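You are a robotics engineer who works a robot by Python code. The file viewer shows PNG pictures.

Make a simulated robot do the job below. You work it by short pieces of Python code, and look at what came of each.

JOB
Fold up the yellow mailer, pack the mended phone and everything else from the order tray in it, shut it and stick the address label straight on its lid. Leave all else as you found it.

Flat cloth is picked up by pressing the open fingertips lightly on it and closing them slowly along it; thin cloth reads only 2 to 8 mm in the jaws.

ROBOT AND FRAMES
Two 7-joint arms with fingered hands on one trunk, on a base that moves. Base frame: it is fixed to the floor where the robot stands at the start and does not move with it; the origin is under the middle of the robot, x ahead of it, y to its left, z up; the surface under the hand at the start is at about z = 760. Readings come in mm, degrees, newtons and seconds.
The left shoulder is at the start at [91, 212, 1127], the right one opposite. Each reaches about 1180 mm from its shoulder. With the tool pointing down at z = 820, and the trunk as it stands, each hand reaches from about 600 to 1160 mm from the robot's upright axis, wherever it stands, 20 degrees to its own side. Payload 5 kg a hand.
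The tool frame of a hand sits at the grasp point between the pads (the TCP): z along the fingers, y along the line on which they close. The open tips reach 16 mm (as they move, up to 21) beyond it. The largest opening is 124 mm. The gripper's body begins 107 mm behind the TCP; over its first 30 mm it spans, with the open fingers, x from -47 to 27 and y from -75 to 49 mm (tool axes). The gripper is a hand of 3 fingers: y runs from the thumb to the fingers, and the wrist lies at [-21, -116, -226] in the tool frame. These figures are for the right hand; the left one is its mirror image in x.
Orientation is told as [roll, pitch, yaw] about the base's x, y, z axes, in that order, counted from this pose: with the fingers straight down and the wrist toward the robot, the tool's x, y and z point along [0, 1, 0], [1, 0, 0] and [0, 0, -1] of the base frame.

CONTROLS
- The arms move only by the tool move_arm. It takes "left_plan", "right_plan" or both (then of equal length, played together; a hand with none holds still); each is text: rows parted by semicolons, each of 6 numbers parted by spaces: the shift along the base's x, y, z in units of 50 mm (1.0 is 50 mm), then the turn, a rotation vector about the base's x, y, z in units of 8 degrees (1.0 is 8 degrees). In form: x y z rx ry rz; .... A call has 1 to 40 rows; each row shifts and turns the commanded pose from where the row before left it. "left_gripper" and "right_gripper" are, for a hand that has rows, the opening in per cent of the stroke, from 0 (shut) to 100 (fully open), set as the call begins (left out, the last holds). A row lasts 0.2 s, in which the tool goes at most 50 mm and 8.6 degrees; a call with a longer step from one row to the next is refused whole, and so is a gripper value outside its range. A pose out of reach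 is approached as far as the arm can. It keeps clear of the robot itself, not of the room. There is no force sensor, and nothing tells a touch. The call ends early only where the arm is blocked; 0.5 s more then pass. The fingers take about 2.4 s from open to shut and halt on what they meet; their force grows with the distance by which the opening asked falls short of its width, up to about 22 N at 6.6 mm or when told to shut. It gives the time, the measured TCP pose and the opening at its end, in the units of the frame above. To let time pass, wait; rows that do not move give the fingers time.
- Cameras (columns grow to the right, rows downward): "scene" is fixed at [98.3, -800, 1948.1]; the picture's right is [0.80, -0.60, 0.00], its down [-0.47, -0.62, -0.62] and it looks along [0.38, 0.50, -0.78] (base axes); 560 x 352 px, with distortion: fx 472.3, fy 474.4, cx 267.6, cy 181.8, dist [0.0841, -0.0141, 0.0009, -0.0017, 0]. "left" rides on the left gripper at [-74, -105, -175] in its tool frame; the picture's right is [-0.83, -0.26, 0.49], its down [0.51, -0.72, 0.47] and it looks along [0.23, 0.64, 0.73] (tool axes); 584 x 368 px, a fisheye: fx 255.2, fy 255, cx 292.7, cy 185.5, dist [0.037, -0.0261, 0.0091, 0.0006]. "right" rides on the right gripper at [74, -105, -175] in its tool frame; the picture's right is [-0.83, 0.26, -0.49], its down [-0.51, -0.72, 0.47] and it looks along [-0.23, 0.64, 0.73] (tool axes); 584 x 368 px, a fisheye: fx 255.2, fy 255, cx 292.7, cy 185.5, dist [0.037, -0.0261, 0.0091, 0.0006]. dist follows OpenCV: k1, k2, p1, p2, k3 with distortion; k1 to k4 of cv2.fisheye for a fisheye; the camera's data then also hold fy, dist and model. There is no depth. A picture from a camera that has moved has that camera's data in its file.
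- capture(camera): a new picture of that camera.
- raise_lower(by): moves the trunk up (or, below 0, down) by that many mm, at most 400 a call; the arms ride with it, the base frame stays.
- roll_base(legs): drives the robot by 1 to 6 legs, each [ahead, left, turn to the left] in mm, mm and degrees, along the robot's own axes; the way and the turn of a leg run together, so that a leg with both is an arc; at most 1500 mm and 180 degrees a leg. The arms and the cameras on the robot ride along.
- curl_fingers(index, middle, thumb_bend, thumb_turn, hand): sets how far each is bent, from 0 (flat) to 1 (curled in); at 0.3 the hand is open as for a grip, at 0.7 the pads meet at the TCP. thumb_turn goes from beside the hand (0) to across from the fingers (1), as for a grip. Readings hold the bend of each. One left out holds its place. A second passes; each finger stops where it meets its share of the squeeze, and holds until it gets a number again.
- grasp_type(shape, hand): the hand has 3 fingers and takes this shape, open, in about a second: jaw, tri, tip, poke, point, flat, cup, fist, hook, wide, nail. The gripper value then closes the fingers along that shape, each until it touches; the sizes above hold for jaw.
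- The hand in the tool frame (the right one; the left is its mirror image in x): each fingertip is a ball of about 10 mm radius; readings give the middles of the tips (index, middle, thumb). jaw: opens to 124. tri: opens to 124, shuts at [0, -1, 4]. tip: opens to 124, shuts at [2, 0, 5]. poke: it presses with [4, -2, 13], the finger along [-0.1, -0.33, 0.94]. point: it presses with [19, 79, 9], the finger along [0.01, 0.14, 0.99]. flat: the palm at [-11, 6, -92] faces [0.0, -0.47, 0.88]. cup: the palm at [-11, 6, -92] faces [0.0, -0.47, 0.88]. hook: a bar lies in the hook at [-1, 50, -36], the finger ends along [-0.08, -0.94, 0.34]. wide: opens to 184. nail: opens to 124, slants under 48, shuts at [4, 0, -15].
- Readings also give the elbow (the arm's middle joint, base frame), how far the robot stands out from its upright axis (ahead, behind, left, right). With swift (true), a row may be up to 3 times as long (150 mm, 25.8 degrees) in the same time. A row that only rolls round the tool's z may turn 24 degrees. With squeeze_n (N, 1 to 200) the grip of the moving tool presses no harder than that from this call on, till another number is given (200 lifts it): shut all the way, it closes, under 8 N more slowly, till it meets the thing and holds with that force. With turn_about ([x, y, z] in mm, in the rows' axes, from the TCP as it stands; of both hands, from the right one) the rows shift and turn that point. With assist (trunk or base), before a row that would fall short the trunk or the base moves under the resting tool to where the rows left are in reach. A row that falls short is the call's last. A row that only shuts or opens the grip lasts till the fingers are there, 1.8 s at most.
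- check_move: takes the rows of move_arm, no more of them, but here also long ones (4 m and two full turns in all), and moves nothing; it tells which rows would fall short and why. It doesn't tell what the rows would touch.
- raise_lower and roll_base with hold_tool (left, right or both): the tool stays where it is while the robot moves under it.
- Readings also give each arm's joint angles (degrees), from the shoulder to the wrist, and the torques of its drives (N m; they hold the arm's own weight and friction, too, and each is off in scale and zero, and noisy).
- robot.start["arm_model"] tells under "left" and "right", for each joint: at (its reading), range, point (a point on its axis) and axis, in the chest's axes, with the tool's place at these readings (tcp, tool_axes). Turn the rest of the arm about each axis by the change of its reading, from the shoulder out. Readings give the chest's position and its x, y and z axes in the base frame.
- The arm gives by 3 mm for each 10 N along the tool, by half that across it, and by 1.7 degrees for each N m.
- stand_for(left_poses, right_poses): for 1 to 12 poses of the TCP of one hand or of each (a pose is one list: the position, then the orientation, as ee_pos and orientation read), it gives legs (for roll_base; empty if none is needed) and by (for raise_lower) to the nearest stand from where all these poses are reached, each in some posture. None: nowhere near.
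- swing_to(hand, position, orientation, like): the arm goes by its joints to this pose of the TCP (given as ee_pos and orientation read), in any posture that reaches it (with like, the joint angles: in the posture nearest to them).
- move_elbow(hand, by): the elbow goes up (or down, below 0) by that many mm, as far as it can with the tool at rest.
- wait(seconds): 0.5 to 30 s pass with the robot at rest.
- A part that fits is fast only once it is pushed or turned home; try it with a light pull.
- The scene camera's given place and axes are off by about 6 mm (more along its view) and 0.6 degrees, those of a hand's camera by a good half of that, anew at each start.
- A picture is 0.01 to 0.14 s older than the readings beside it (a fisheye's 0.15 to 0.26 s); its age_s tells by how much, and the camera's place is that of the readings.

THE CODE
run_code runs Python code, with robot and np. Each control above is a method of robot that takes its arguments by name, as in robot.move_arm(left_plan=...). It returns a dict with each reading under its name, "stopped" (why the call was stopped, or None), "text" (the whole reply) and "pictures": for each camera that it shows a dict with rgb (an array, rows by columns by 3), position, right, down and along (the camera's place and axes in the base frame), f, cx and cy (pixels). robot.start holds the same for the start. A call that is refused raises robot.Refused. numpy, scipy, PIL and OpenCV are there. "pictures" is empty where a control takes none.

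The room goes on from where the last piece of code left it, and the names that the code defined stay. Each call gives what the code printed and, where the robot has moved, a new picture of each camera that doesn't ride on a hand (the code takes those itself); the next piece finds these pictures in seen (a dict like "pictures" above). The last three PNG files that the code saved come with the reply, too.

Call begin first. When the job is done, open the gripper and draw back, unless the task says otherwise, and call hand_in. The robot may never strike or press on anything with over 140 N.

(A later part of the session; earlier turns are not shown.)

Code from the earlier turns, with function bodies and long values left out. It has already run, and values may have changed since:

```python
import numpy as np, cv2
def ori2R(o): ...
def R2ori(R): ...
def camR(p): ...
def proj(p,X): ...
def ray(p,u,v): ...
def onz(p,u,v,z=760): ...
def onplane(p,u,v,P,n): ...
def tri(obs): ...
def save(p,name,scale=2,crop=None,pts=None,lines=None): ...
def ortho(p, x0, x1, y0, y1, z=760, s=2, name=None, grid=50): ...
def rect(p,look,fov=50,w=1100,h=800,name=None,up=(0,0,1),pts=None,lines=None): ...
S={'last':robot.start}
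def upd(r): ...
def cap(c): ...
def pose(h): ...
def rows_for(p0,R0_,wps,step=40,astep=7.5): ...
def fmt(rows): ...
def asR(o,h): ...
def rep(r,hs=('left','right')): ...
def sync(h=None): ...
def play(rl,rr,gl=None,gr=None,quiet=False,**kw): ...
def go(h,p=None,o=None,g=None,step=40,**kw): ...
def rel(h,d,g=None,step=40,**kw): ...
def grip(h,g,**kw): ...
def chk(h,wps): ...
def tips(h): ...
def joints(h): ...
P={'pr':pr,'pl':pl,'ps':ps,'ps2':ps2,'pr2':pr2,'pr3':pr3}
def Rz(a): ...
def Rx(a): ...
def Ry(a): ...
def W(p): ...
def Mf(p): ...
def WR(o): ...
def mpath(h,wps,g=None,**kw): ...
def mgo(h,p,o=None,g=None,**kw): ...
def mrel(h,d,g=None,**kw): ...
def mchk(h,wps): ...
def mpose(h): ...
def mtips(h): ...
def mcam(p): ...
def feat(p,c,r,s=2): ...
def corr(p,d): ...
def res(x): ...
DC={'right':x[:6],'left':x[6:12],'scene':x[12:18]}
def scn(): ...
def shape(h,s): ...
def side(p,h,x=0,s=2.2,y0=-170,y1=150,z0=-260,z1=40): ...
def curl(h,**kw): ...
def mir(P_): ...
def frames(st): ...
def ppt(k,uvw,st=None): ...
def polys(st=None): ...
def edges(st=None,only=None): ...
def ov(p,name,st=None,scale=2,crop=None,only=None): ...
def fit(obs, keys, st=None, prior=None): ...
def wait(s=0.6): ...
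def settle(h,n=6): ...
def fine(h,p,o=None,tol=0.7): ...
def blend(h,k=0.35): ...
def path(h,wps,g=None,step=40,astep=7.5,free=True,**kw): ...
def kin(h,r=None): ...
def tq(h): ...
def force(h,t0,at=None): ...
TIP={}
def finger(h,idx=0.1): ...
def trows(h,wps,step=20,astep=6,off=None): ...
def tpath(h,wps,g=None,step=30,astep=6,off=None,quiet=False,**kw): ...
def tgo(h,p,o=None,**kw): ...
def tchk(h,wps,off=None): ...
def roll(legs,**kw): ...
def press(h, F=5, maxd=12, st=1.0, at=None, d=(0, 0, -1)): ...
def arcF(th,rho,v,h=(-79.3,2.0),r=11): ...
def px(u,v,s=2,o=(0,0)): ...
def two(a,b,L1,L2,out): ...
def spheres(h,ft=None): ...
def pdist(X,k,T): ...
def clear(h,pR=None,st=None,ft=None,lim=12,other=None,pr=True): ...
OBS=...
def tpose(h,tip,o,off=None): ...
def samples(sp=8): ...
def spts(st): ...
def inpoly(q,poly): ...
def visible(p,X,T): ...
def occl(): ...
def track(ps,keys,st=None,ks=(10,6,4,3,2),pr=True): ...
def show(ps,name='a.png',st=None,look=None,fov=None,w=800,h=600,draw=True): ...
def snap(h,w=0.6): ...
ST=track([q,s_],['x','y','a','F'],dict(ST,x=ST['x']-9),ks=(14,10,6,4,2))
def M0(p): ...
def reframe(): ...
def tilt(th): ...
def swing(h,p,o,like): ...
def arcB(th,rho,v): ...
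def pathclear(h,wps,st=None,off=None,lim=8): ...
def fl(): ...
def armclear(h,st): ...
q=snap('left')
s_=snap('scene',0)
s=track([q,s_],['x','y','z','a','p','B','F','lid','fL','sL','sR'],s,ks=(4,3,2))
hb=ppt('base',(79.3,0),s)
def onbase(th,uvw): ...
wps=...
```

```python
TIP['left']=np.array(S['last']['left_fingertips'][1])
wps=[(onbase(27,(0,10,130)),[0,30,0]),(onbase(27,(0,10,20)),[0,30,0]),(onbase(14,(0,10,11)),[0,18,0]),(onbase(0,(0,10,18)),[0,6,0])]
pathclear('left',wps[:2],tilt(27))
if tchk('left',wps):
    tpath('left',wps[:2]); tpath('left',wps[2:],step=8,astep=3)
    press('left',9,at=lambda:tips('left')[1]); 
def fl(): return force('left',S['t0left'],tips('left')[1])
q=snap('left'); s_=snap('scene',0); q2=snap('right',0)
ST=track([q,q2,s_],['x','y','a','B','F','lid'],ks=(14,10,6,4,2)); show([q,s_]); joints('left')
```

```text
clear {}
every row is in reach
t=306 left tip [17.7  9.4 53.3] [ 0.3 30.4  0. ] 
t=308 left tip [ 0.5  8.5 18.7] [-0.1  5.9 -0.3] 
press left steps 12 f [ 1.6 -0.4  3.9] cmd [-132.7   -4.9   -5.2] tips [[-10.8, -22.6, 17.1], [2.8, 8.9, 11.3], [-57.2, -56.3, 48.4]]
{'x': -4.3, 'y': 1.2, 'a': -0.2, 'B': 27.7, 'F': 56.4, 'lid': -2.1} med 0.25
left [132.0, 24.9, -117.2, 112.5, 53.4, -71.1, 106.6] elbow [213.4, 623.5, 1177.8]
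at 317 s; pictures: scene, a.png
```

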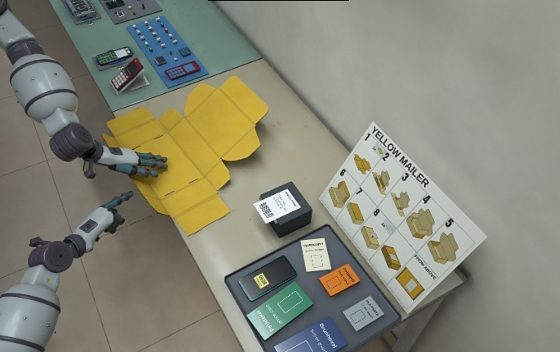

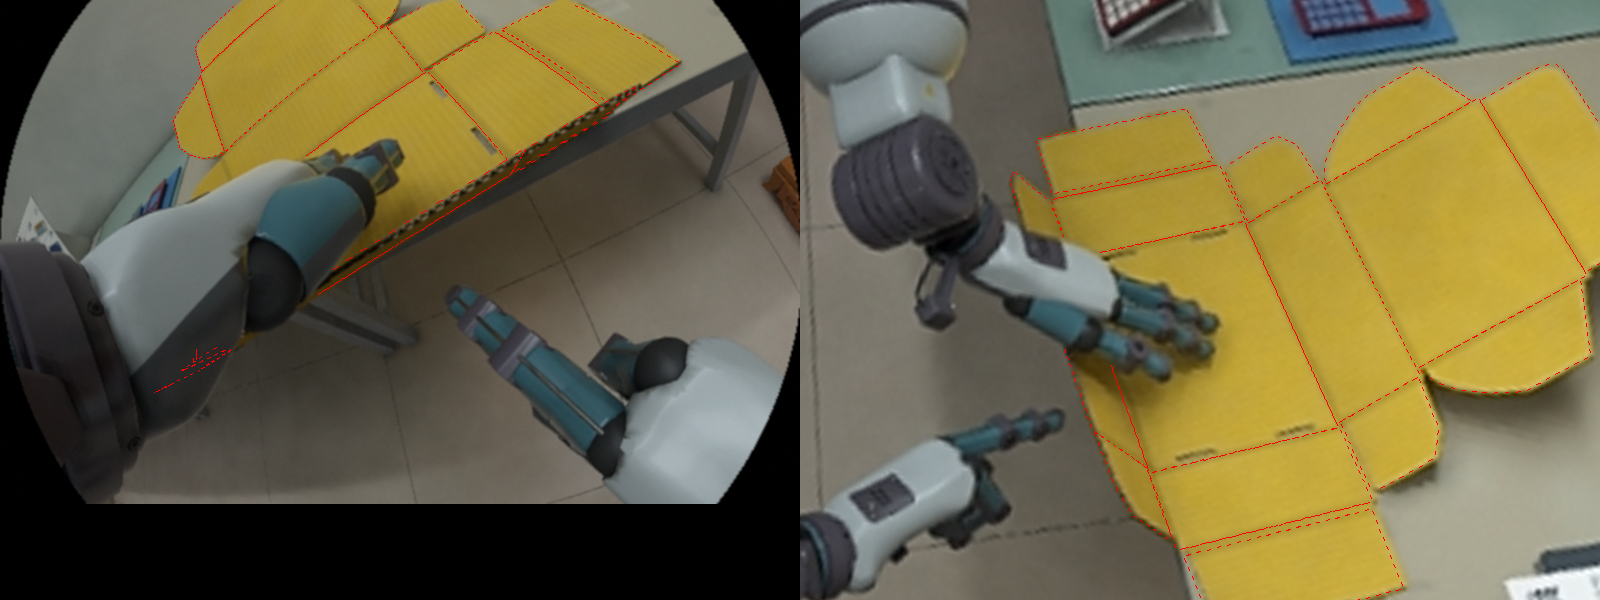

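```python
reframe()
def earp(B,u=240,v=-155,w=-11.5): return ppt('eR',(u,v,w),dict(ST,B=B,lid=0))
def ori(yaw,pitch,tw=0): return Ry(-tw)@ori2R([0,pitch,yaw])   # tw: turn about the box's v axis, as the back wall does
w1=[([-150,-300,150],[0,-20,45]),([60,-280,150],[0,-20,70]),(earp(24,v=-215),[0,-22,78]),(earp(24),None)]
pathclear('right',w1); tchk('right',w1)
for B,tw in ((45,0),(60,10),(80,20)):
    clear('right',tpose('right',earp(B),ori(85,-22,tw)),dict(ST,B=B,lid=0),lim=15)
def backp(B,rho=62,v=-80,w=-11.5): return ppt('B',(79.3+rho,v,w),dict(ST,B=B,lid=0))
for B in (50,60,70,90,126):
    print(B,backp(B).round()); clear('right',tpose('right',backp(B),ori(100,-22,0)),dict(ST,B=B,lid=0),lim=15)
    clear('right',tpose('right',backp(B,rho=95),ori(100,-22,0)),dict(ST,B=B,lid=0),lim=15)
tchk('right',w1+[(earp(80),ori(85,-22,20)),(backp(70),ori(100,-22,0))])
```

```text
frame [-77.2  -8.4] 7.7
clear {'printer-middle': -11, 'printer-thumb': -16, 'eR-index': -5}
right hand would fall short: row 5, 6, 7 (row 5: the arm is stretched; short by 40.0 mm and 1.0 degrees; no clear posture reaches the last pose from here; it does with the base 100.0 mm ahead and 0.0 to the left and the trunk moved by -300.0; with assist the robot looks for a place from which the rows are in reach)
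{'eR-index': -9}
{'eR-index': -8}
{'eR-index': -7}
50 [128. -80.  41.]
{'B-index': -5, 'lid-index': -5, 'bR-thumb': 9, 'bR-index': -4, 'eR-middle': 5, 'eR-palm': -2, 'eR-index': -9, 'table-middle': 15}
{'B-index': 9, 'lid-index': -5, 'bR-thumb': 14, 'eR-middle': 5, 'eR-thumb': 11, 'eR-index': -12, 'eR-palm': -16}
60 [120. -80.  49.]
{'B-index': -2, 'lid-index': -2, 'bR-thumb': 8, 'bR-index': 0, 'eR-palm': -2, 'eR-index': -4}
{'B-index': 9, 'lid-index': -2, 'bR-thumb': 12, 'eR-palm': -13, 'eR-thumb': 11, 'eR-index': -6}
70 [111. -80.  55.]
{'B-index': 1, 'lid-index': 1, 'bR-thumb': 6, 'bR-index': 3, 'eR-palm': 3, 'eR-index': 1}
{'B-index': 9, 'lid-index': 1, 'bR-thumb': 10, 'eR-thumb': 10, 'eR-index': 1, 'eR-palm': -3}
90 [ 91. -80.  63.]
{'B-index': 0, 'lid-index': 6, 'bR-thumb': 3, 'bR-index': 8, 'eR-index': 7}
{'B-index': 9, 'lid-index': 0, 'bR-thumb': 6, 'eR-thumb': 8, 'eR-palm': 14, 'eR-index': 7}
126 [ 52. -80.  58.]
{'B-index': 0, 'lid-index': 9, 'bR-thumb': -4, 'eR-index': 15}
{'B-index': 9, 'lid-index': 0, 'bR-thumb': 1, 'eR-index': 12, 'eR-thumb': 3}
right hand would fall short: row 5, 6, 7, 8, 9, 10 (row 5: the arm is stretched; short by 40.0 mm and 1.0 degrees; the last pose is in reach with the trunk moved by -200.0 mm; with assist the robot looks for a place from which the rows are in reach)
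at 317 s; pictures: scene
```

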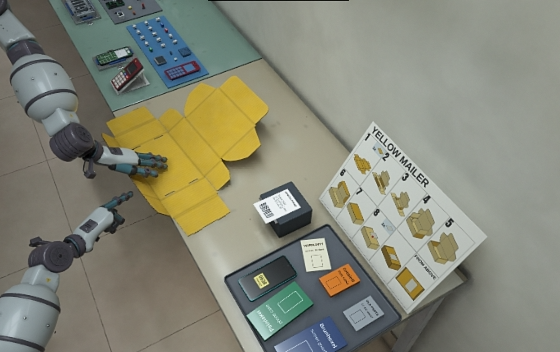

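```python
mrel('left',[0,0,14],free=False)
tgo('right',[-150,-300,150],[0,-20,45])
roll([[110,0,0]],hold_tool='both'); joints('left'); joints('right')
w1=[([90,-260,130],[0,-20,55]),(earp(27,u=200,v=-205,w=-16),[0,-25,60]),(earp(27,u=218,v=-158,w=-16),None)]
pathclear('right',w1)
w2=[(earp(B,218,-155),ori(y,-25,tw)) for B,y,tw in ((40,65,0),(60,80,8),(80,90,15),(100,95,20))]
for (p_,o_),B in zip(w2,(40,60,80,100)): clear('right',tpose('right',p_,o_),dict(ST,B=B,lid=0),lim=15)
tchk('right',w1+w2+[(backp(70),ori(105,-22,0))])
```

```text
t=317.8 stop=None | l [308.3, 198.2, 768.3] [0.0, 5.6, -1.9] gap 119.0
t=320 right tip [-153.3 -299.   151.8] [  0.  -20.4  45.1] 
None [-266.9, 311.5, -9.0] (array([-126.5,   -6.1,    8.3]), array([-0. ,  6.1, -0.1])) (array([-209.2, -374.8,   99.8]), array([  0. , -20.3,  45. ]))
left [133.9, 25.8, -117.1, 127.3, 53.1, -78.8, 117.2] elbow [319.5, 614.0, 1183.2]
right [71.3, 102.6, -57.3, 122.1, 149.1, -28.0, -74.5] elbow [-312.6, -373.2, 1195.5]
clear {'printer-middle': -11, 'printer-thumb': -14, 'printer-palm': -9, 'printer-index': 8, 'printer-wrist': 6, 'eR-index': -6}
{'eR-index': -9, 'printer-thumb': 6}
{'eR-index': -9}
{'eR-index': -3}
{'eR-index': 0}
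every row is in reach
at 325 s; pictures: scene
```

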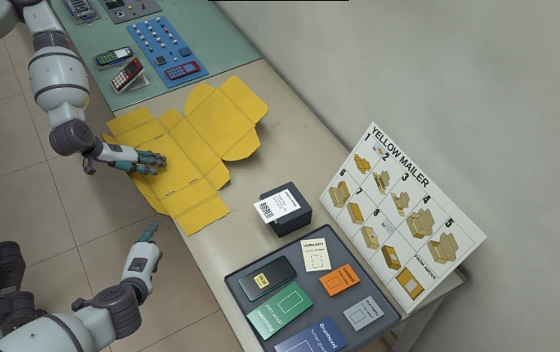

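```python
def C_(k,c): 
    p=dict(P[k]); p['cam']=c; return corr(p,DC[c])
prc=C_('pr','right'); m1c=C_('m1','left'); pr2c=C_('pr2','right'); psc=C_('ps4','scene')
for a,b,c in [((130,385),(939,228),(79,268)),((203,463),(996,203),(122,321)),((90,601),(1069,287),(15,420)),((17,507),(1008,321),None)]:
    o=[(prc,*px(*a)),(m1c,*px(*b))]+([(pr2c,*px(*c))] if c else []); X,e=tri(o); print('label',M0(X).round(1),e)
for a,b in [((142,342),(907,224)),((250,457),(997,186)),((32,455),(964,302))]:
    X,e=tri([(prc,*px(*a)),(m1c,*px(*b))]); print('printer',M0(X).round(1),e)
print(M0(onz(prc,*px(172,596),760)),M0(onz(prc,*px(262,487),760)))
```

```text
label [ 202.3 -335.7   75.1] [1.9, 1.6, 1.1]
label [ 203.5 -408.8   72.6] [2.4, 1.9, 0.8]
label [  89.1 -411.    74.8] [1.2, 1.6, 0.7]
label [  89.  -336.6   73.7] [0.7, 0.7]
printer [ 227.5 -312.8   70.1] [0.6, 0.6]
printer [ 226.5 -427.7   68.6] [0.8, 0.8]
printer [ 121.1 -314.4   69.8] [3.6, 3.6]
[ 120.07626031 -431.25959546    0.5       ] [ 228.00805723 -431.09250556    0.5       ]
at 325 s; pictures: none, as the robot has not moved
```

```python
OBS['printer']=(117,230,-433,-311,75); OBS['label']=(86,205,-413,-333,77)
w1=[([60,-250,130],[0,-15,35]),(earp(27,u=180,v=-195,w=-16),[0,-18,35]),(earp(27,u=210,v=-160,w=-18),None)]
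pathclear('right',w1,lim=15)
Bs=(27,40,55,70,85,100)
w2=[(earp(B,210,-157),ori(y,-18,tw)) for B,y,tw in zip(Bs,(38,50,70,85,92,95),(0,0,3,8,15,20))]
for (p_,o_),B in zip(w2,Bs): clear('right',tpose('right',p_,o_),dict(ST,B=B,lid=0),lim=20)
tchk('right',w1+w2+[(backp(70),ori(105,-22,0))])
```

```text
clear {'table-thumb': 15, 'table-middle': 13, 'bR-thumb': -2, 'eR-index': -7}
{'bR-thumb': 4, 'eR-index': -10}
{'eR-index': -10}
{'eR-index': -9}
{'eR-index': -7}
{'eR-index': -3}
{'eR-index': 0}
every row is in reach
at 325 s; pictures: scene
```

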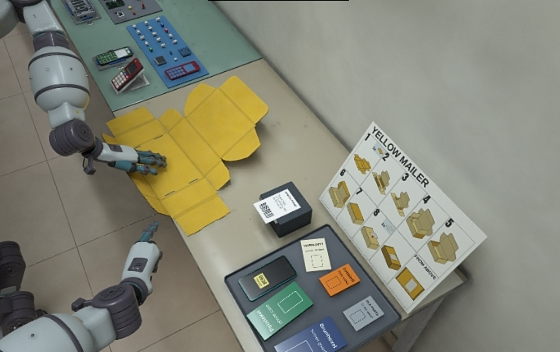

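```python
best=[]
for u in (235,255,275):
  for yaw in (60,70,80,90):
    for pit in (-15,-22,-30):
      for tw in (0,15,28,45):
        o=ori(yaw,pit,tw); m=99; e=0
        for v in (-200,-155):
            c=clear('right',tpose('right',earp(27,u,v,-18),o),lim=40,pr=False)
            m=min([m]+[x for k,x in c.items() if k!='eR-index']); e=c.get('eR-index',0)
        best.append((m,e,u,yaw,pit,tw))
for b in sorted([b for b in best if b[1]>=-6],reverse=True)[:12]: print(b)
```

```text
(-15, -6, 255, 90, -22, 28)
(-15, -6, 255, 90, -22, 15)
(-16, -4, 275, 80, -30, 0)
(-16, -6, 275, 70, -30, 0)
(-16, -6, 235, 90, -22, 28)
(-16, -6, 235, 90, -22, 15)
(-16, -6, 235, 80, -22, 15)
(-16, -6, 235, 80, -22, 0)
(-17, -3, 235, 80, -30, 0)
(-17, -4, 255, 80, -30, 0)
(-17, -5, 235, 70, -30, 0)
(-17, -6, 255, 70, -22, 28)
at 325 s; pictures: none, as the robot has not moved
```

```python
shape('right','flat'); settle('right'); TIP['right']=np.array(S['last']['right_fingertips'][1])
best=[]
for u in (235,255,275):
  for yaw in (60,70,80,90):
    for pit in (-5,-12,-20):
      for tw in (0,15,28):
        o=ori(yaw,pit,tw); m=99; e=0
        for v in (-198,-158):
            c=clear('right',tpose('right',earp(27,u,v,-20),o),lim=40,pr=False)
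            m=min([m]+[x for k,x in c.items() if k[:2]!='eR' and k[:3]!='lid']); e=min([0]+[x for k,x in c.items() if k[:2]=='eR'])
        best.append((m,e,u,yaw,pit,tw))
for b in sorted([b for b in best if b[1]>=-6],reverse=True)[:12]: print(b)
```

```text
flat [0.0, 0.03, 0.33, 0.21] [[15.4, 117.5, -29.9], [-14.6, 125.9, -19.5], [52.1, 68.9, -59.1]] 119.3
right [0.0, 0.0, 0.7, 0.0] [[15.4, 117.5, -29.9], [-15.4, 131.5, -24.2], [50.0, 69.1, -57.8]] 119.3
(10, -6, 275, 90, -12, 15)
(7, -6, 235, 90, -5, 15)
(1, -6, 255, 90, -12, 15)
(-1, -4, 275, 90, -12, 28)
(-4, -6, 235, 90, -5, 28)
(-7, -3, 275, 90, -20, 15)
(-8, -3, 235, 90, -12, 15)
(-9, -3, 255, 90, -12, 28)
(-9, -4, 275, 80, -12, 28)
(-10, -6, 235, 70, -12, 15)
(-12, -4, 235, 80, -12, 15)
(-14, -6, 235, 90, -20, 0)
at 328 s; pictures: scene
```

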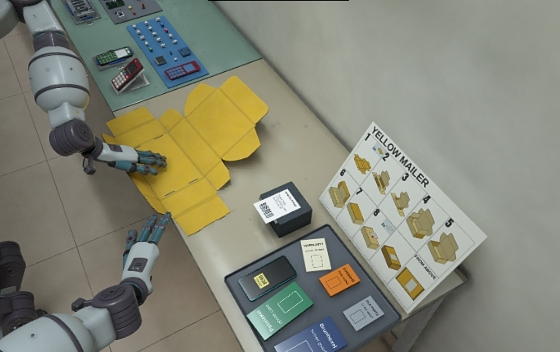

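```python
upd(robot.curl_fingers(hand='right',index=0.0,middle=0.0,thumb_bend=0.75,thumb_turn=1.0)); wait(2); settle('right'); TIP['right']=np.array(S['last']['right_fingertips'][2])
best=[]
for u in (235,255):
  for yaw in (60,75,90):
    for pit in (-25,-32,-40):
      for tw in (0,15,28):
        o=ori(yaw,pit,tw); m=99; e=99
        for v in (-200,-160):
            c=clear('right',tpose('right',earp(27,u,v,-19),o),lim=60,pr=False)
            m=min([m]+[x for k,x in c.items() if k[:2]!='eR' and k[:3]!='lid']); e=min([e]+[x for k,x in c.items() if k[:2]=='eR' or k[:3]=='lid'])
        best.append((m,e,u,yaw,pit,tw))
for b in sorted([b for b in best if b[1]>=-2],reverse=True)[:12]: print(b)
```

```text
right [0.0, 0.0, 0.82, 0.27] [[15.4, 117.5, -29.9], [-15.4, 131.5, -24.2], [81.6, 6.8, -27.9]] 114.3
(6, -2, 235, 75, -32, 15)
(-2, 0, 255, 60, -40, 0)
(-2, -1, 235, 60, -32, 0)
(-2, -2, 255, 60, -32, 0)
(-11, 1, 235, 60, -40, 0)
(-17, 0, 255, 75, -40, 15)
(-17, 0, 235, 75, -40, 15)
(-20, 3, 235, 75, -40, 0)
(-20, -1, 255, 60, -40, 15)
(-21, 1, 235, 75, -32, 0)
(-21, -2, 255, 75, -40, 28)
(-23, -1, 235, 75, -25, 0)
at 333 s; pictures: scene
```

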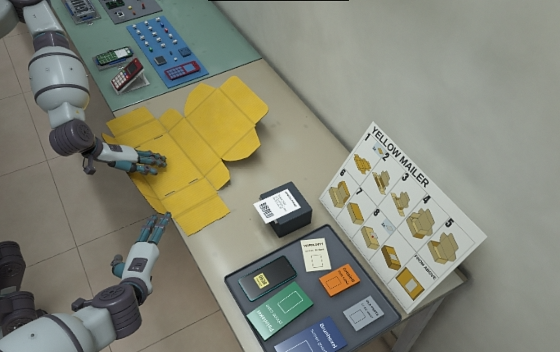

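```python
def curl(h,n=3,**kw):
    names=['index','middle','thumb_bend','thumb_turn']
    for i in range(n):
        upd(robot.curl_fingers(hand=h,**kw)); wait(1.0); b=S['last'][h+'_bend']
        if max(abs(b[names.index(k)]-v) for k,v in kw.items())<0.06: break
    settle(h)
shape('right','jaw'); settle('right'); curl('right',index=0.0,middle=0.0); curl('right',thumb_bend=0.75)
TIP['right']=np.array(S['last']['right_fingertips'][2])
best=[]
for u in (235,255):
  for yaw in (60,75,90):
    for pit in (-25,-32,-40):
      for tw in (0,15,28):
        o=ori(yaw,pit,tw); m=99; e=99
        for v in (-200,-160):
            c=clear('right',tpose('right',earp(27,u,v,-19),o),lim=60,pr=False)
            m=min([m]+[x for k,x in c.items() if k[:2]!='eR' and k[:3]!='lid']); e=min([e]+[x for k,x in c.items() if k[:2]=='eR' or k[:3]=='lid'])
        best.append((m,e,u,yaw,pit,tw))
for b in sorted([b for b in best if b[1]>=-4],reverse=True)[:12]: print(b)
```

```text
jaw [0.27, 0.28, 0.33, 0.95] [[8.7, 76.2, 2.0], [-16.2, 74.9, 5.2], [2.9, -67.9, 3.7]] 119.3
right [0.3, 0.3, 0.3, 0.97] [[8.7, 72.0, 4.5], [-15.4, 72.1, 4.9], [-0.7, -72.4, 2.0]] 124.1
right [0.0, 0.0, 0.31, 0.99] [[16.3, 119.2, -30.0], [-15.1, 131.1, -23.8], [0.1, -71.5, 2.1]] 179.6
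right [0.0, 0.0, 0.22, 1.0] [[16.1, 119.0, -31.0], [-15.1, 131.1, -23.8], [7.2, -24.1, 7.8]] 132.8
at 355 s; pictures: scene
```

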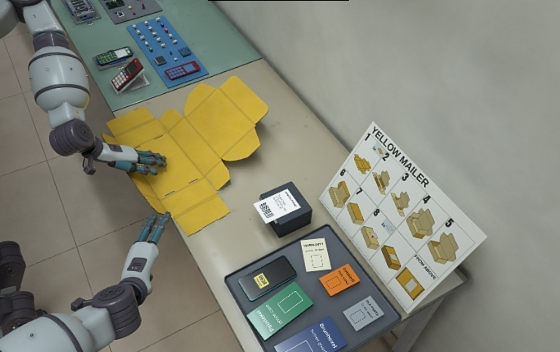

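```python
curl('right',n=1,thumb_bend=0.9); wait(1); settle('right')
TIP['right']=np.array(S['last']['right_fingertips'][2])
q=snap('left',0); q2=snap('right',0); show([q,q2],draw=False)
best=[]
for u in (235,255):
  for yaw in (60,75,90):
    for pit in (-25,-32,-40,-48):
      for tw in (0,15,28):
        o=ori(yaw,pit,tw); m=99; e=99
        for v in (-200,-163):
            c=clear('right',tpose('right',earp(27,u,v,-19),o),lim=60,pr=False)
            m=min([m]+[x for k,x in c.items() if k[:2]!='eR' and k[:3]!='lid']); e=min([e]+[x for k,x in c.items() if k[:2]=='eR' or k[:3]=='lid'])
        best.append((m,e,u,yaw,pit,tw))
for b in sorted(best,key=lambda b:-min(b[0]-15,b[1]*2))[:12]: print(b)
```

```text
right [0.0, 0.0, 0.9, 0.89] [[16.1, 119.0, -31.0], [-15.1, 131.1, -23.8], [-1.5, 15.6, -6.9]] 93.4
right [0.0, 0.0, 0.93, 0.9] [[16.1, 119.0, -31.0], [-15.1, 131.1, -23.8], [-0.8, 16.2, -7.1]] 93.2
(12, -4, 235, 90, -32, 15)
(8, -4, 255, 75, -40, 0)
(16, -4, 255, 90, -32, 15)
(14, -5, 235, 75, -32, 15)
(25, -6, 235, 75, -32, 0)
(5, -6, 235, 90, -25, 0)
(3, -4, 235, 90, -32, 0)
(10, -6, 255, 75, -32, 15)
(7, -7, 235, 60, -25, 28)
(3, -7, 235, 60, -32, 15)
(21, -7, 235, 75, -25, 28)
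(35, -7, 235, 90, -25, 15)
at 366 s; pictures: scene, a.png
```

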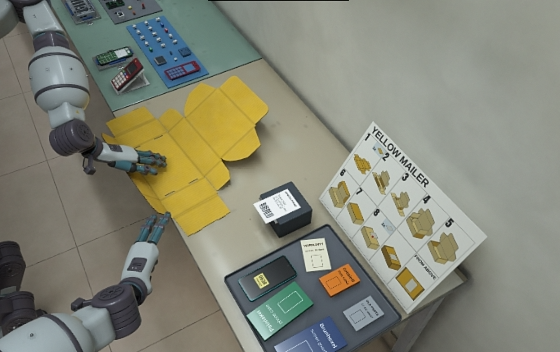

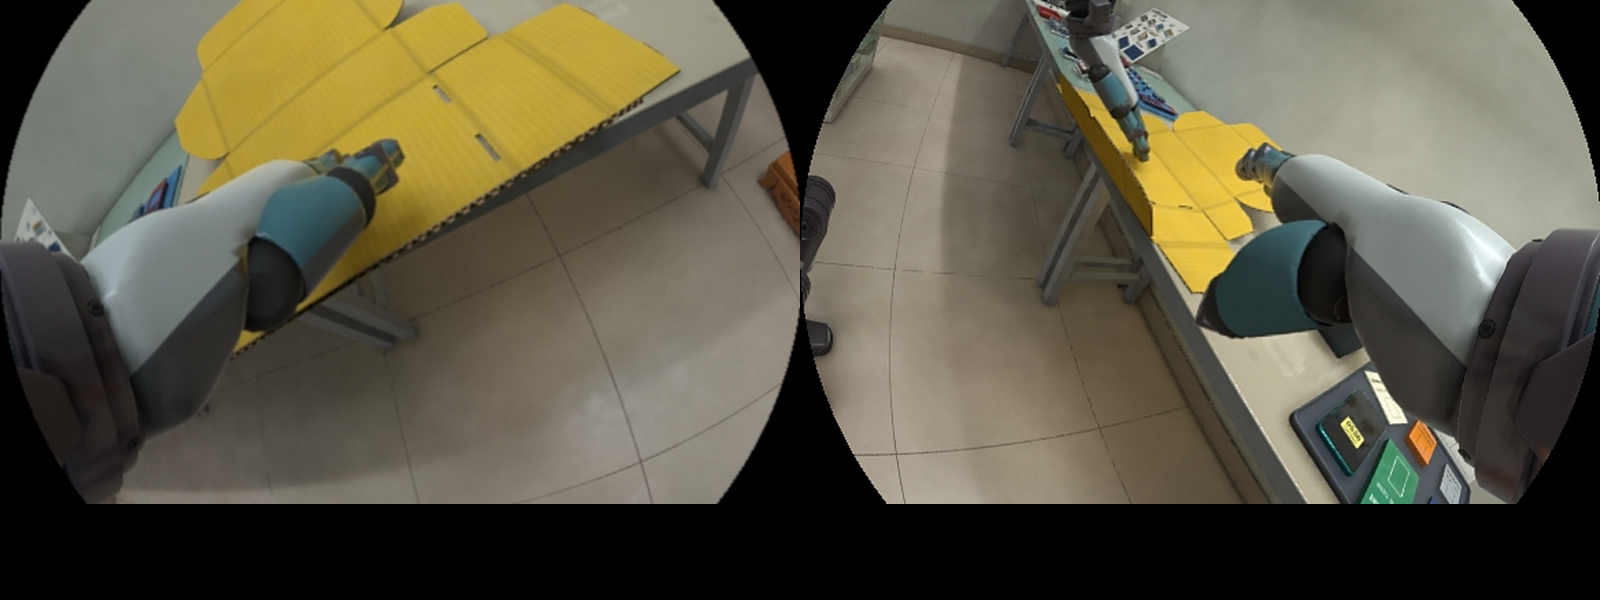

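```python
tgo('left',[2,10,16],[0,6,0],step=8); press('left',8,maxd=24,st=1.5,at=lambda:tips('left')[1])
q=snap('left'); s_=snap('scene',0); q2=snap('right',0)
ST=track([q,q2,s_],['x','y','a','B','F','lid'],ks=(10,6,4,2)); reframe()
o1=ori(88,-29,16)
w1=[([60,-280,170],[0,-22,65]),(earp(27,245,-215,60),o1),(earp(27,245,-202,-19),o1),(earp(27,245,-162,-19),None)]
pathclear('right',w1,lim=25); ok=tchk('right',w1)
```

```text
t=366 left tip [ 0.7  9.1 15.1] [-0.1  6.  -0.1] 
press left steps 8 f [-0.5 -0.4  8.5] cmd [-131.3   -4.8   -9.3] tips [[-11.5, -21.5, 16.9], [1.7, 10.2, 9.9], [-58.3, -55.6, 47.2]]
{'x': -0.1, 'y': -2.0, 'a': 0.4, 'B': 28.1, 'F': 56.5, 'lid': -3.0} med 0.23
frame [-77.1 -10.5] 8.1
clear {'eR-thumb': -6, 'label-cam': 23}
every row is in reach
at 373 s; pictures: scene
```

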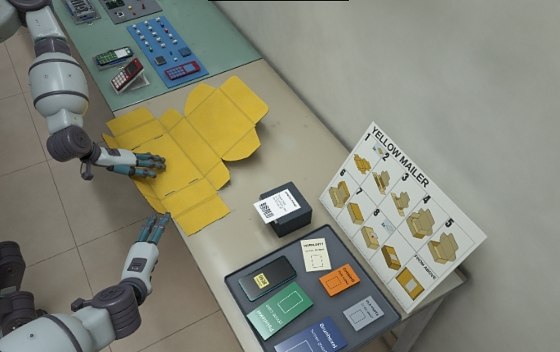

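```python
tpath('right',w1[:2]); tpath('right',w1[2:3],step=15); joints('right')
q2=snap('right'); s_=snap('scene',0); show([q2,s_],look=[100,-100,50])
```

```text
t=377 right tip [ 200.3 -213.8  131.1] [-18.4 -28.2  97.1] 
t=380 right tip [ 233.5 -200.1   59.5] [-18.4 -28.2  97. ] 
right [107.5, 16.7, -45.9, 15.6, 115.7, -91.5, -114.5] elbow [221.3, -94.2, 1013.9]
at 381 s; pictures: scene, a.png
```

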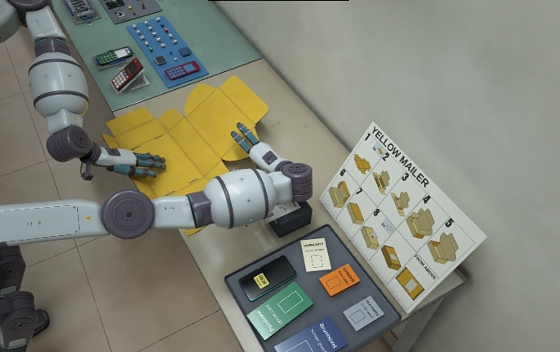

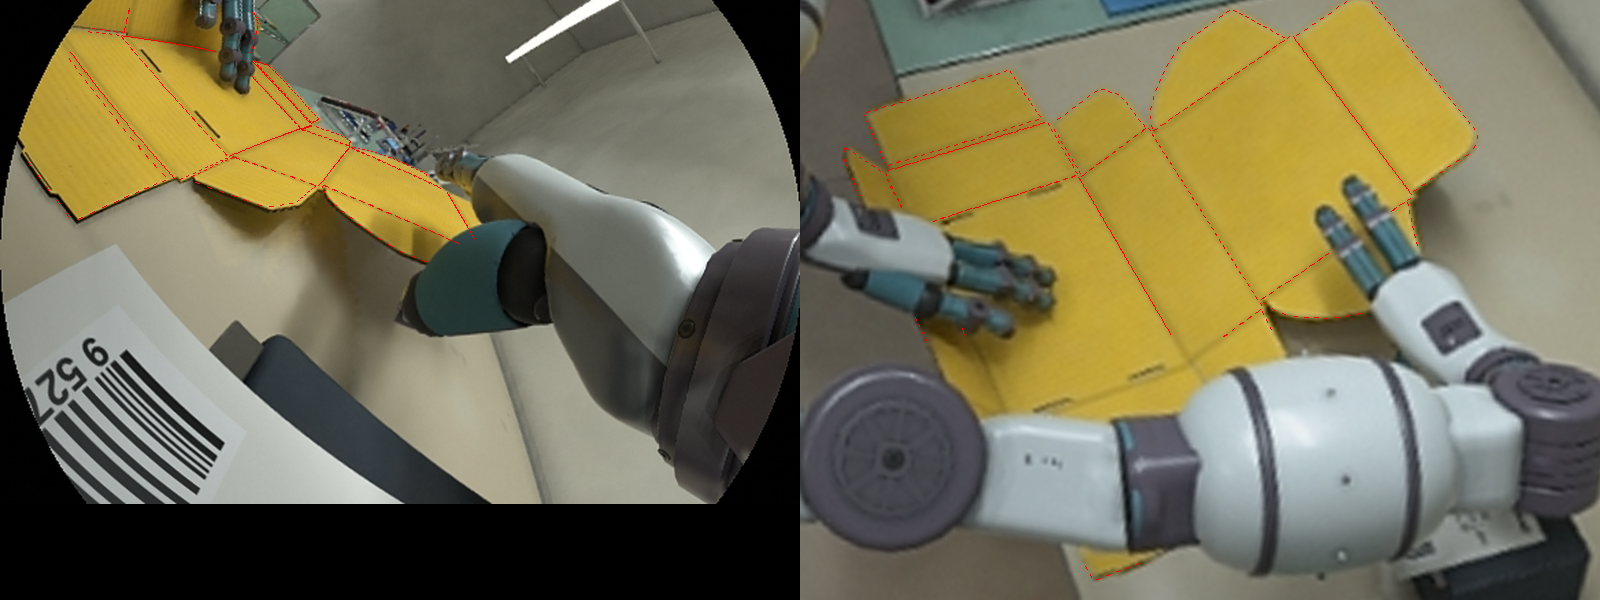

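```python
Bs=[30,38,48,60,72,84,96,104]
w2=[(earp(B,245,-160,-12),ori(88,-26,16+(B-27)*0.85)) for B in Bs]
for (p_,o_),B in zip(w2,Bs): clear('right',tpose('right',p_,o_),dict(ST,B=B,lid=0),lim=22)
w=[(earp(27,245,-162,-19),None)]
if tchk('right',w+w2):
    tpath('right',w,step=8); tpath('right',w2[:3],step=8,astep=3,free=False); print(fl())
    q2=snap('right'); s_=snap('scene',0); show([q2,s_],look=[100,-100,50],st=dict(ST,B=45))
```

```text
{'eR-thumb': -12}
{'eR-thumb': -12}
{'eR-thumb': -12}
{'eR-thumb': -12}
{'eR-thumb': -12}
{'eR-thumb': -12}
{'eR-thumb': -12}
{'eR-thumb': -12}
every row is in reach
t=382 right tip [ 236.4 -162.7   59.9] [-18.4 -28.2  97. ] 
t=384 right tip [ 199.5 -161.3  116.7] [-37.  -22.6 103.4] 
[0.1 0.3 9.7]
at 385 s; pictures: scene, a.png
```

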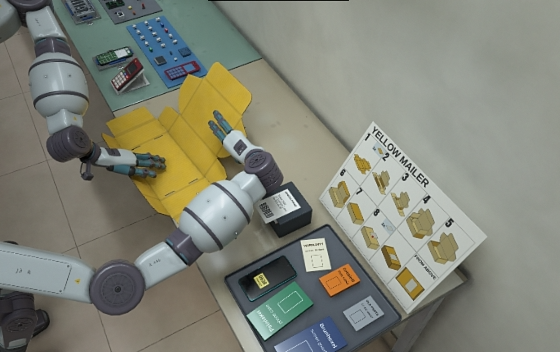

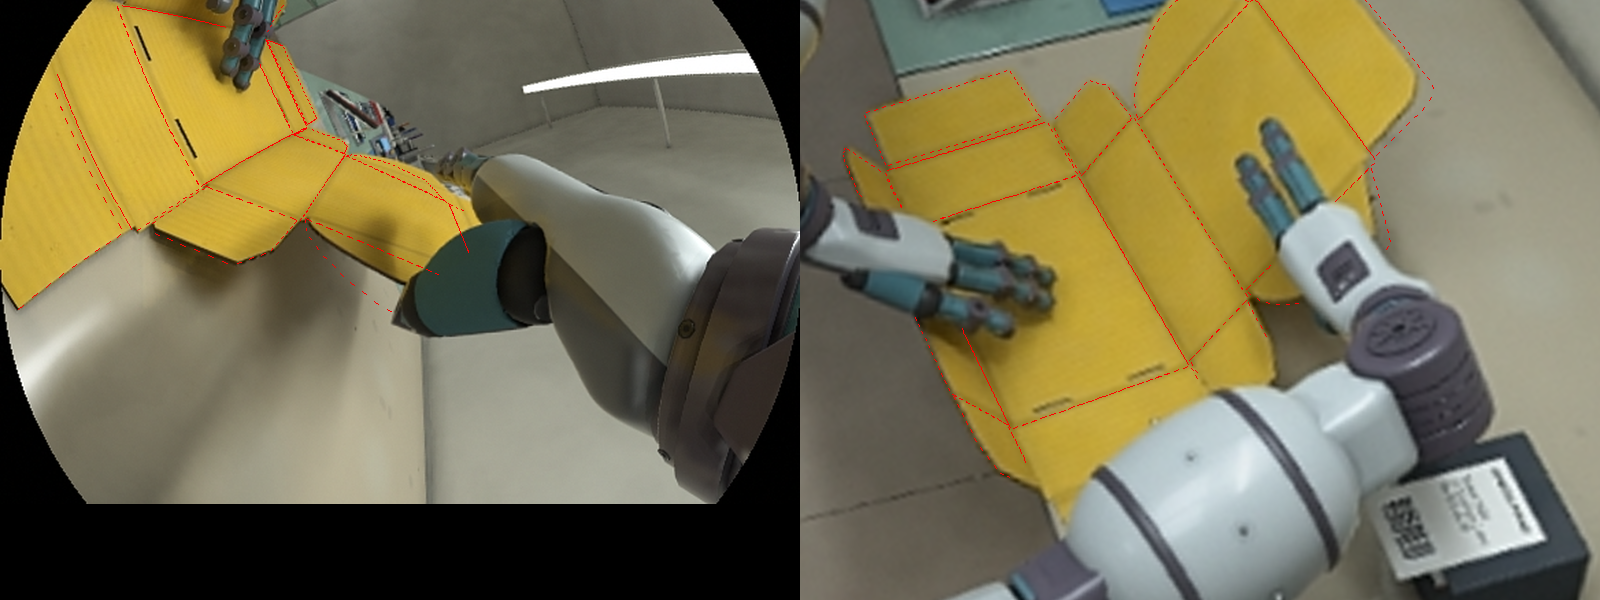

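```python
q=snap('left',0)
s=track([q,q2,s_],['B','lid','eR'],dict(ST,B=42,lid=8,eR=22),ks=(10,6,4,2)); show([q2,s_],look=[100,-100,50],st=s); print(S['last']['right_fingertips'])
```

```text
{'B': 47.4, 'lid': -1.4, 'eR': 8.6} med 0.23
[[16.1, 118.8, -29.6], [-15.1, 131.1, -23.8], [1.0, 17.2, -8.7]]
at 385 s; pictures: a.png
```

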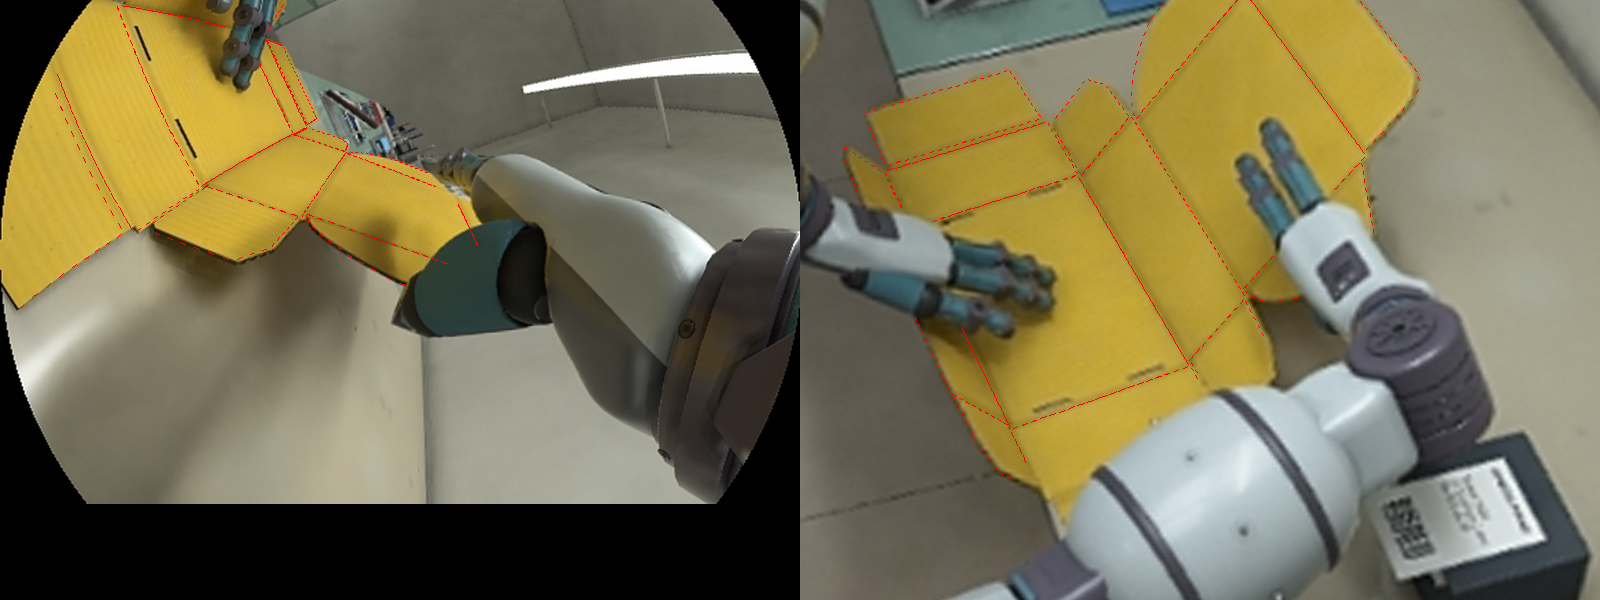

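```python
w2=[(earp(B,240,-156,-12),ori(88,-26,16+(B-27)*0.85)) for B in (60,72,84)]
tpath('right',w2,step=8,astep=3,free=False); print(fl())
q2=snap('right'); s_=snap('scene',0); q=snap('left',0)
s=track([q,q2,s_],['x','y','a','B','lid','eR'],dict(ST,B=76,lid=10,eR=18),ks=(14,10,6,4,2)); show([q2,s_],look=[50,-50,100],st=s)
```

```text
t=388 right tip [ 109.1 -157.8  160.3] [-67.5 -12.7 112.9] 
[-0.8 -0.1  9.3]
{'x': 0.4, 'y': 2.9, 'a': -0.6, 'B': 74.2, 'lid': 9.2, 'eR': 15.0} med 0.25
at 389 s; pictures: scene, a.png
```

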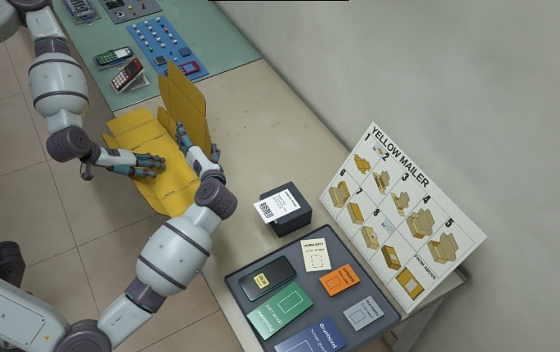

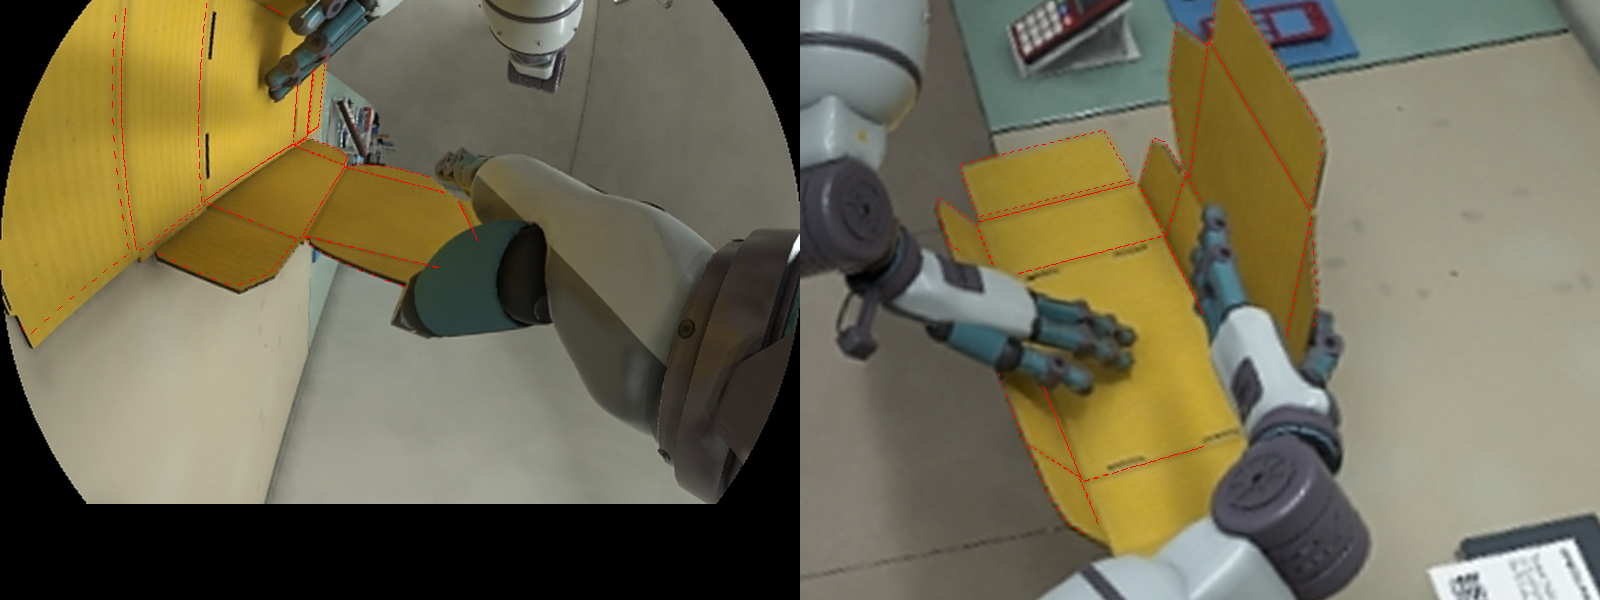

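```python
ST.update(x=s['x'],y=1.0,a=s['a'])
W3=[]
for B,tw in ((96,72),(108,80),(120,87),(128,92),(136,97)):
    w=(earp(B,240,-156,-12),ori(88,-26,tw)); W3.append(w); st=dict(ST,B=B-10,lid=10,eR=15)
    clear('right',tpose('right',*w),st,lim=22); clear('left',pose('left'),st,lim=30); armclear('left',st)
tchk('right',W3)
```

```text
{'eR-thumb': -9}
{'base-index': 6, 'base-middle': -1, 'F-index': 25, 'F-middle': 25, 'F-thumb': 5, 'F-palm': 18, 'table-index': 7, 'table-middle': 0}
forearm {}
{'eR-thumb': -9}
{'base-index': 6, 'base-middle': -1, 'F-index': 25, 'F-middle': 25, 'F-thumb': 5, 'F-palm': 18, 'table-index': 7, 'table-middle': 0}
forearm {}
{'eR-thumb': -9}
{'base-index': 6, 'base-middle': -1, 'F-index': 25, 'F-middle': 25, 'F-thumb': 5, 'F-palm': 18, 'table-index': 7, 'table-middle': 0}
forearm {}
{'eR-thumb': -9}
{'base-index': 6, 'base-middle': -1, 'F-index': 25, 'F-middle': 25, 'F-thumb': 5, 'F-palm': 18, 'table-index': 7, 'table-middle': 0}
forearm {'tuck': 43}
{'fR-palm': 22, 'eR-thumb': -9, 'table-cam': 12, 'other:index-thumb': 24}
{'base-index': 6, 'base-middle': -1, 'F-index': 25, 'F-middle': 25, 'F-thumb': 5, 'F-palm': 18, 'table-index': 7, 'table-middle': 0}
forearm {'tuck': 20}
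every row is in reach
at 389 s; pictures: scene
```

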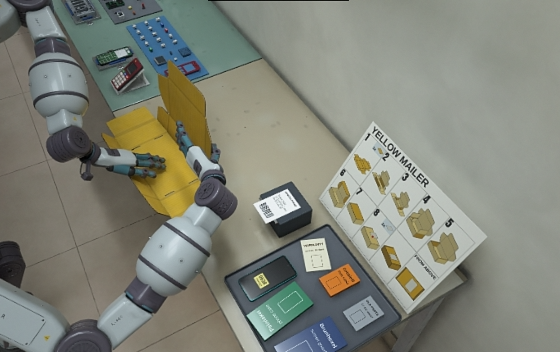

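```python
def hookw(B): return (earp(B,240,-156,-12),ori(88,-26,np.interp(B,[60,84,96,108,120,128,136],[44,64,72,80,86,89,92])))
tpath('right',[hookw(B) for B in (96,108,118,126)],step=8,astep=3,free=False); print(fl())
q2=snap('right'); s_=snap('scene',0); q=snap('left',0)
s1=track([q,q2,s_],['x','y','a','B','lid','eR'],dict(ST,B=115,lid=10,eR=15),ks=(14,10,6,4,2)); show([q2,s_],look=[0,-50,100],st=s1)
tpath('right',[hookw(B) for B in (112,100,88,76)],step=10,astep=3,free=False)
q2=snap('right',2); s_=snap('scene',0); q=snap('left',0)
s=track([q,q2,s_],['x','y','a','B','lid','eR'],dict(s1,B=84,lid=0,eR=0),ks=(14,10,6,4,2)); show([q2,s_],'b.png',look=[0,-50,100],st=s)
```

```text
t=393 right tip [  -7.7 -157.1  138.1] [-89.4  -2.8 115.8] 
[-0.6 -0.1  9.4]
{'x': 0.0, 'y': 3.5, 'a': -0.7, 'B': 115.0, 'lid': 10.2, 'eR': 16.1} med 0.3
t=397 right tip [ 127.8 -157.7  154.3] [-60.7 -15.2 111.4] 
{'x': 0.5, 'y': 3.2, 'a': -0.7, 'B': 76.6, 'lid': 1.6, 'eR': 5.6} med 0.28
at 399 s; pictures: scene, a.png, b.png
```

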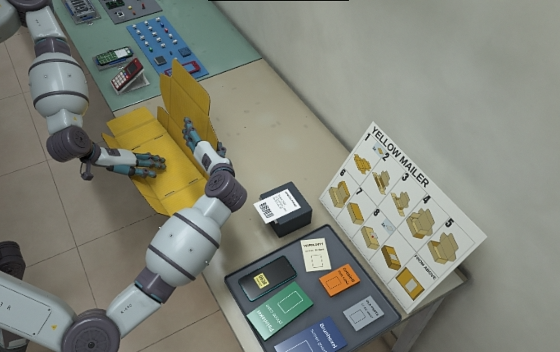

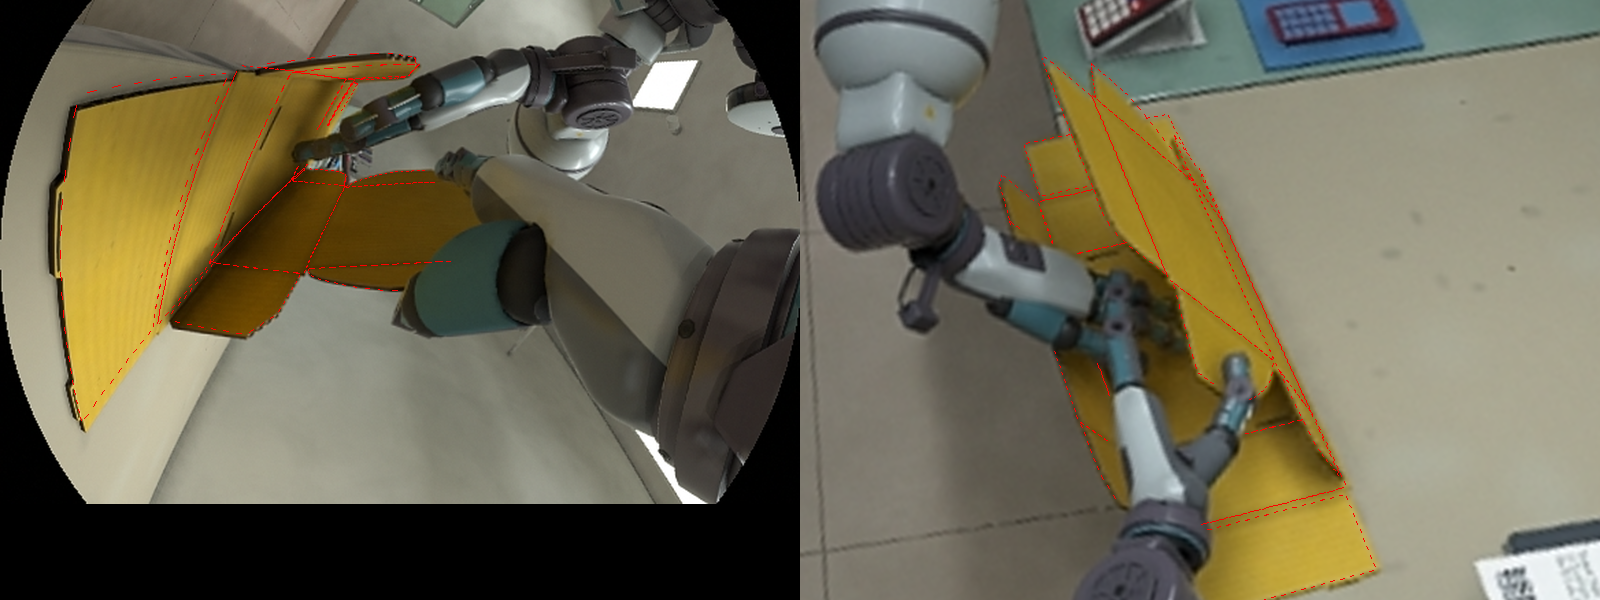

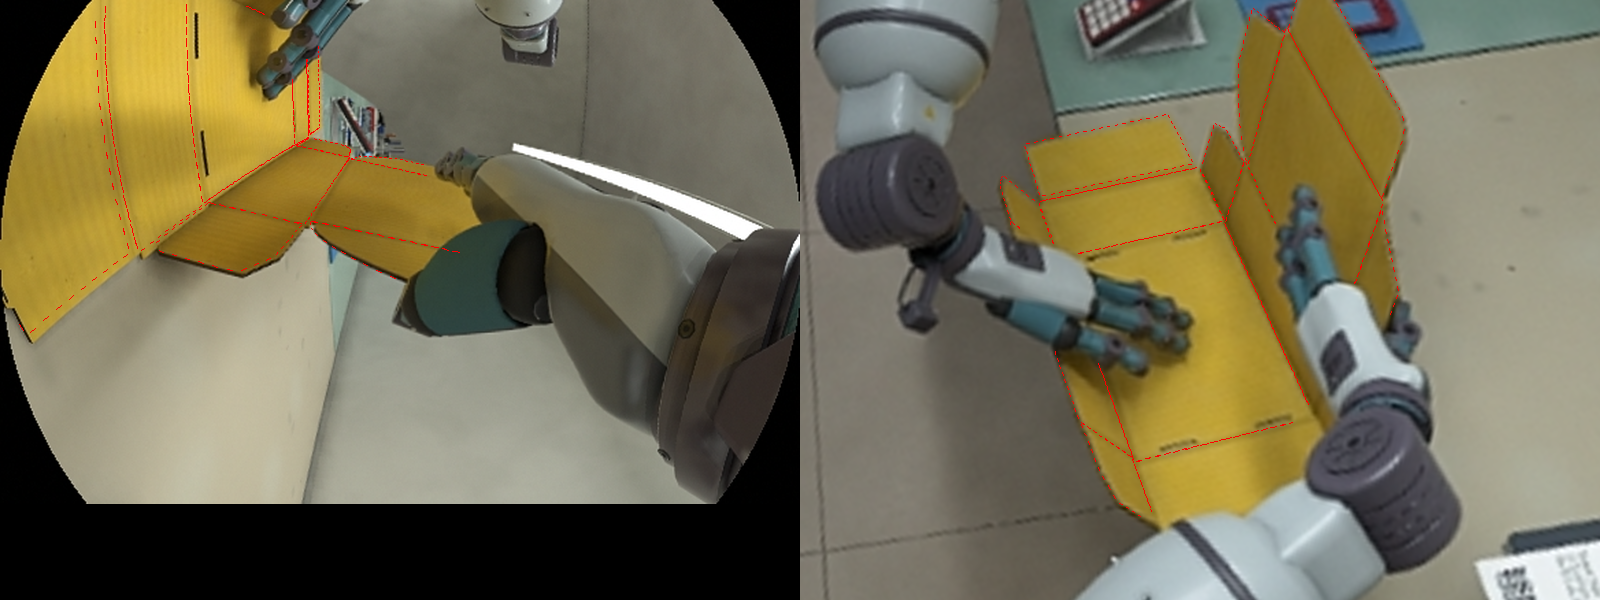

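```python
tpath('right',[hookw(66)],step=10,astep=3,free=False)
q2=snap('right',1); s_=snap('scene',0)
s=track([q2,s_],['B','lid','eR'],s,ks=(6,4,2))
ST.update(x=s['x'],y=2.5,a=s['a'])
for B,tw,pit in ((136,86,-30),(142,86,-32),(142,90,-30),(146,88,-32)):
    w=(earp(B,240,-156,-12),ori(88,pit,tw)); st=dict(ST,B=B-11,lid=10,eR=16)
    clear('right',tpose('right',*w),st,lim=25); print({k:v for k,v in clear('left',pose('left'),st,lim=30,pr=False).items() if k[:3] in('lid','tuc','eL-','B-i','B-m')}); armclear('left',st)
```

```text
t=400 right tip [ 155.  -158.2  143.1] [-52.6 -18.5 109.1] 
{'B': 75.9, 'lid': 0.6, 'eR': 6.1} med 0.25
{'eR-thumb': -8, 'other:index-thumb': 32}
{}
forearm {'tuck': 22}
{'F-index': 24, 'lid-middle': 23, 'tuck-middle': 23, 'eR-middle': 23, 'eR-thumb': -7, 'table-cam': 21, 'other:index-thumb': 28}
{'tuck-wrist': 11}
forearm {'tuck': 14}
{'F-index': 19, 'fR-index': 20, 'fR-palm': 23, 'eR-thumb': -8, 'table-cam': 19, 'other:index-thumb': 23}
{'tuck-wrist': 11}
forearm {'tuck': 14}
{'F-index': 12, 'lid-middle': 20, 'tuck-middle': 20, 'fR-index': 14, 'fR-palm': 21, 'eR-middle': 22, 'eR-thumb': -7, 'table-cam': 18, 'other:index-thumb': 26}
{'lid-index': 29, 'lid-middle': 29, 'lid-palm': 17, 'tuck-palm': 9, 'tuck-wrist': -7}
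forearm {'tuck': 10}
at 401 s; pictures: scene
```

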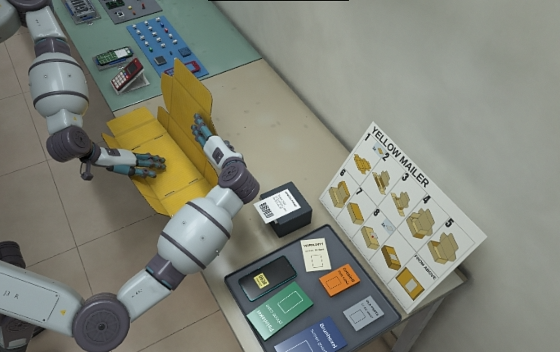

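```python
def hookw(B): return (earp(B,240,-156,-12),ori(88,np.interp(B,[110,136],[-26,-32]),np.interp(B,[60,84,96,108,120,128,144],[44,64,72,78,83,85,87])))
wps=[hookw(B) for B in (80,96,108,120,130,137,143)]
if tchk('right',wps):
    tpath('right',wps,step=8,astep=3,free=False); print(fl())
    q2=snap('right',1.5); s_=snap('scene',0); q=snap('left',0)
    s1=track([q,q2,s_],['x','y','a','B','lid','eR'],dict(ST,B=131,lid=10,eR=15),ks=(14,10,6,4,2)); show([q2,s_],look=[0,-50,100],st=s1)
    tpath('right',[hookw(B) for B in (130,112,100,88,76)],step=10,astep=3,free=False)
    q2=snap('right',2); s_=snap('scene',0); q=snap('left',0)
    s=track([q,q2,s_],['x','y','a','B','lid','eR'],dict(s1,B=87,lid=0,eR=6),ks=(14,10,6,4,2))
```

```text
every row is in reach
t=408 right tip [ -44.1 -153.1  106.8] [-88.1  -3.3 122. ] 
[-0.8  0.   9.5]
{'x': -0.1, 'y': 2.8, 'a': -0.6, 'B': 132.3, 'lid': 11.7, 'eR': 16.7} med 0.29
t=414 right tip [ 127.4 -155.2  153.7] [-60.7 -15.4 111.6] 
{'x': -0.1, 'y': 2.9, 'a': -0.5, 'B': 85.9, 'lid': 0.6, 'eR': 6.8} med 0.24
at 416 s; pictures: scene, a.png
```

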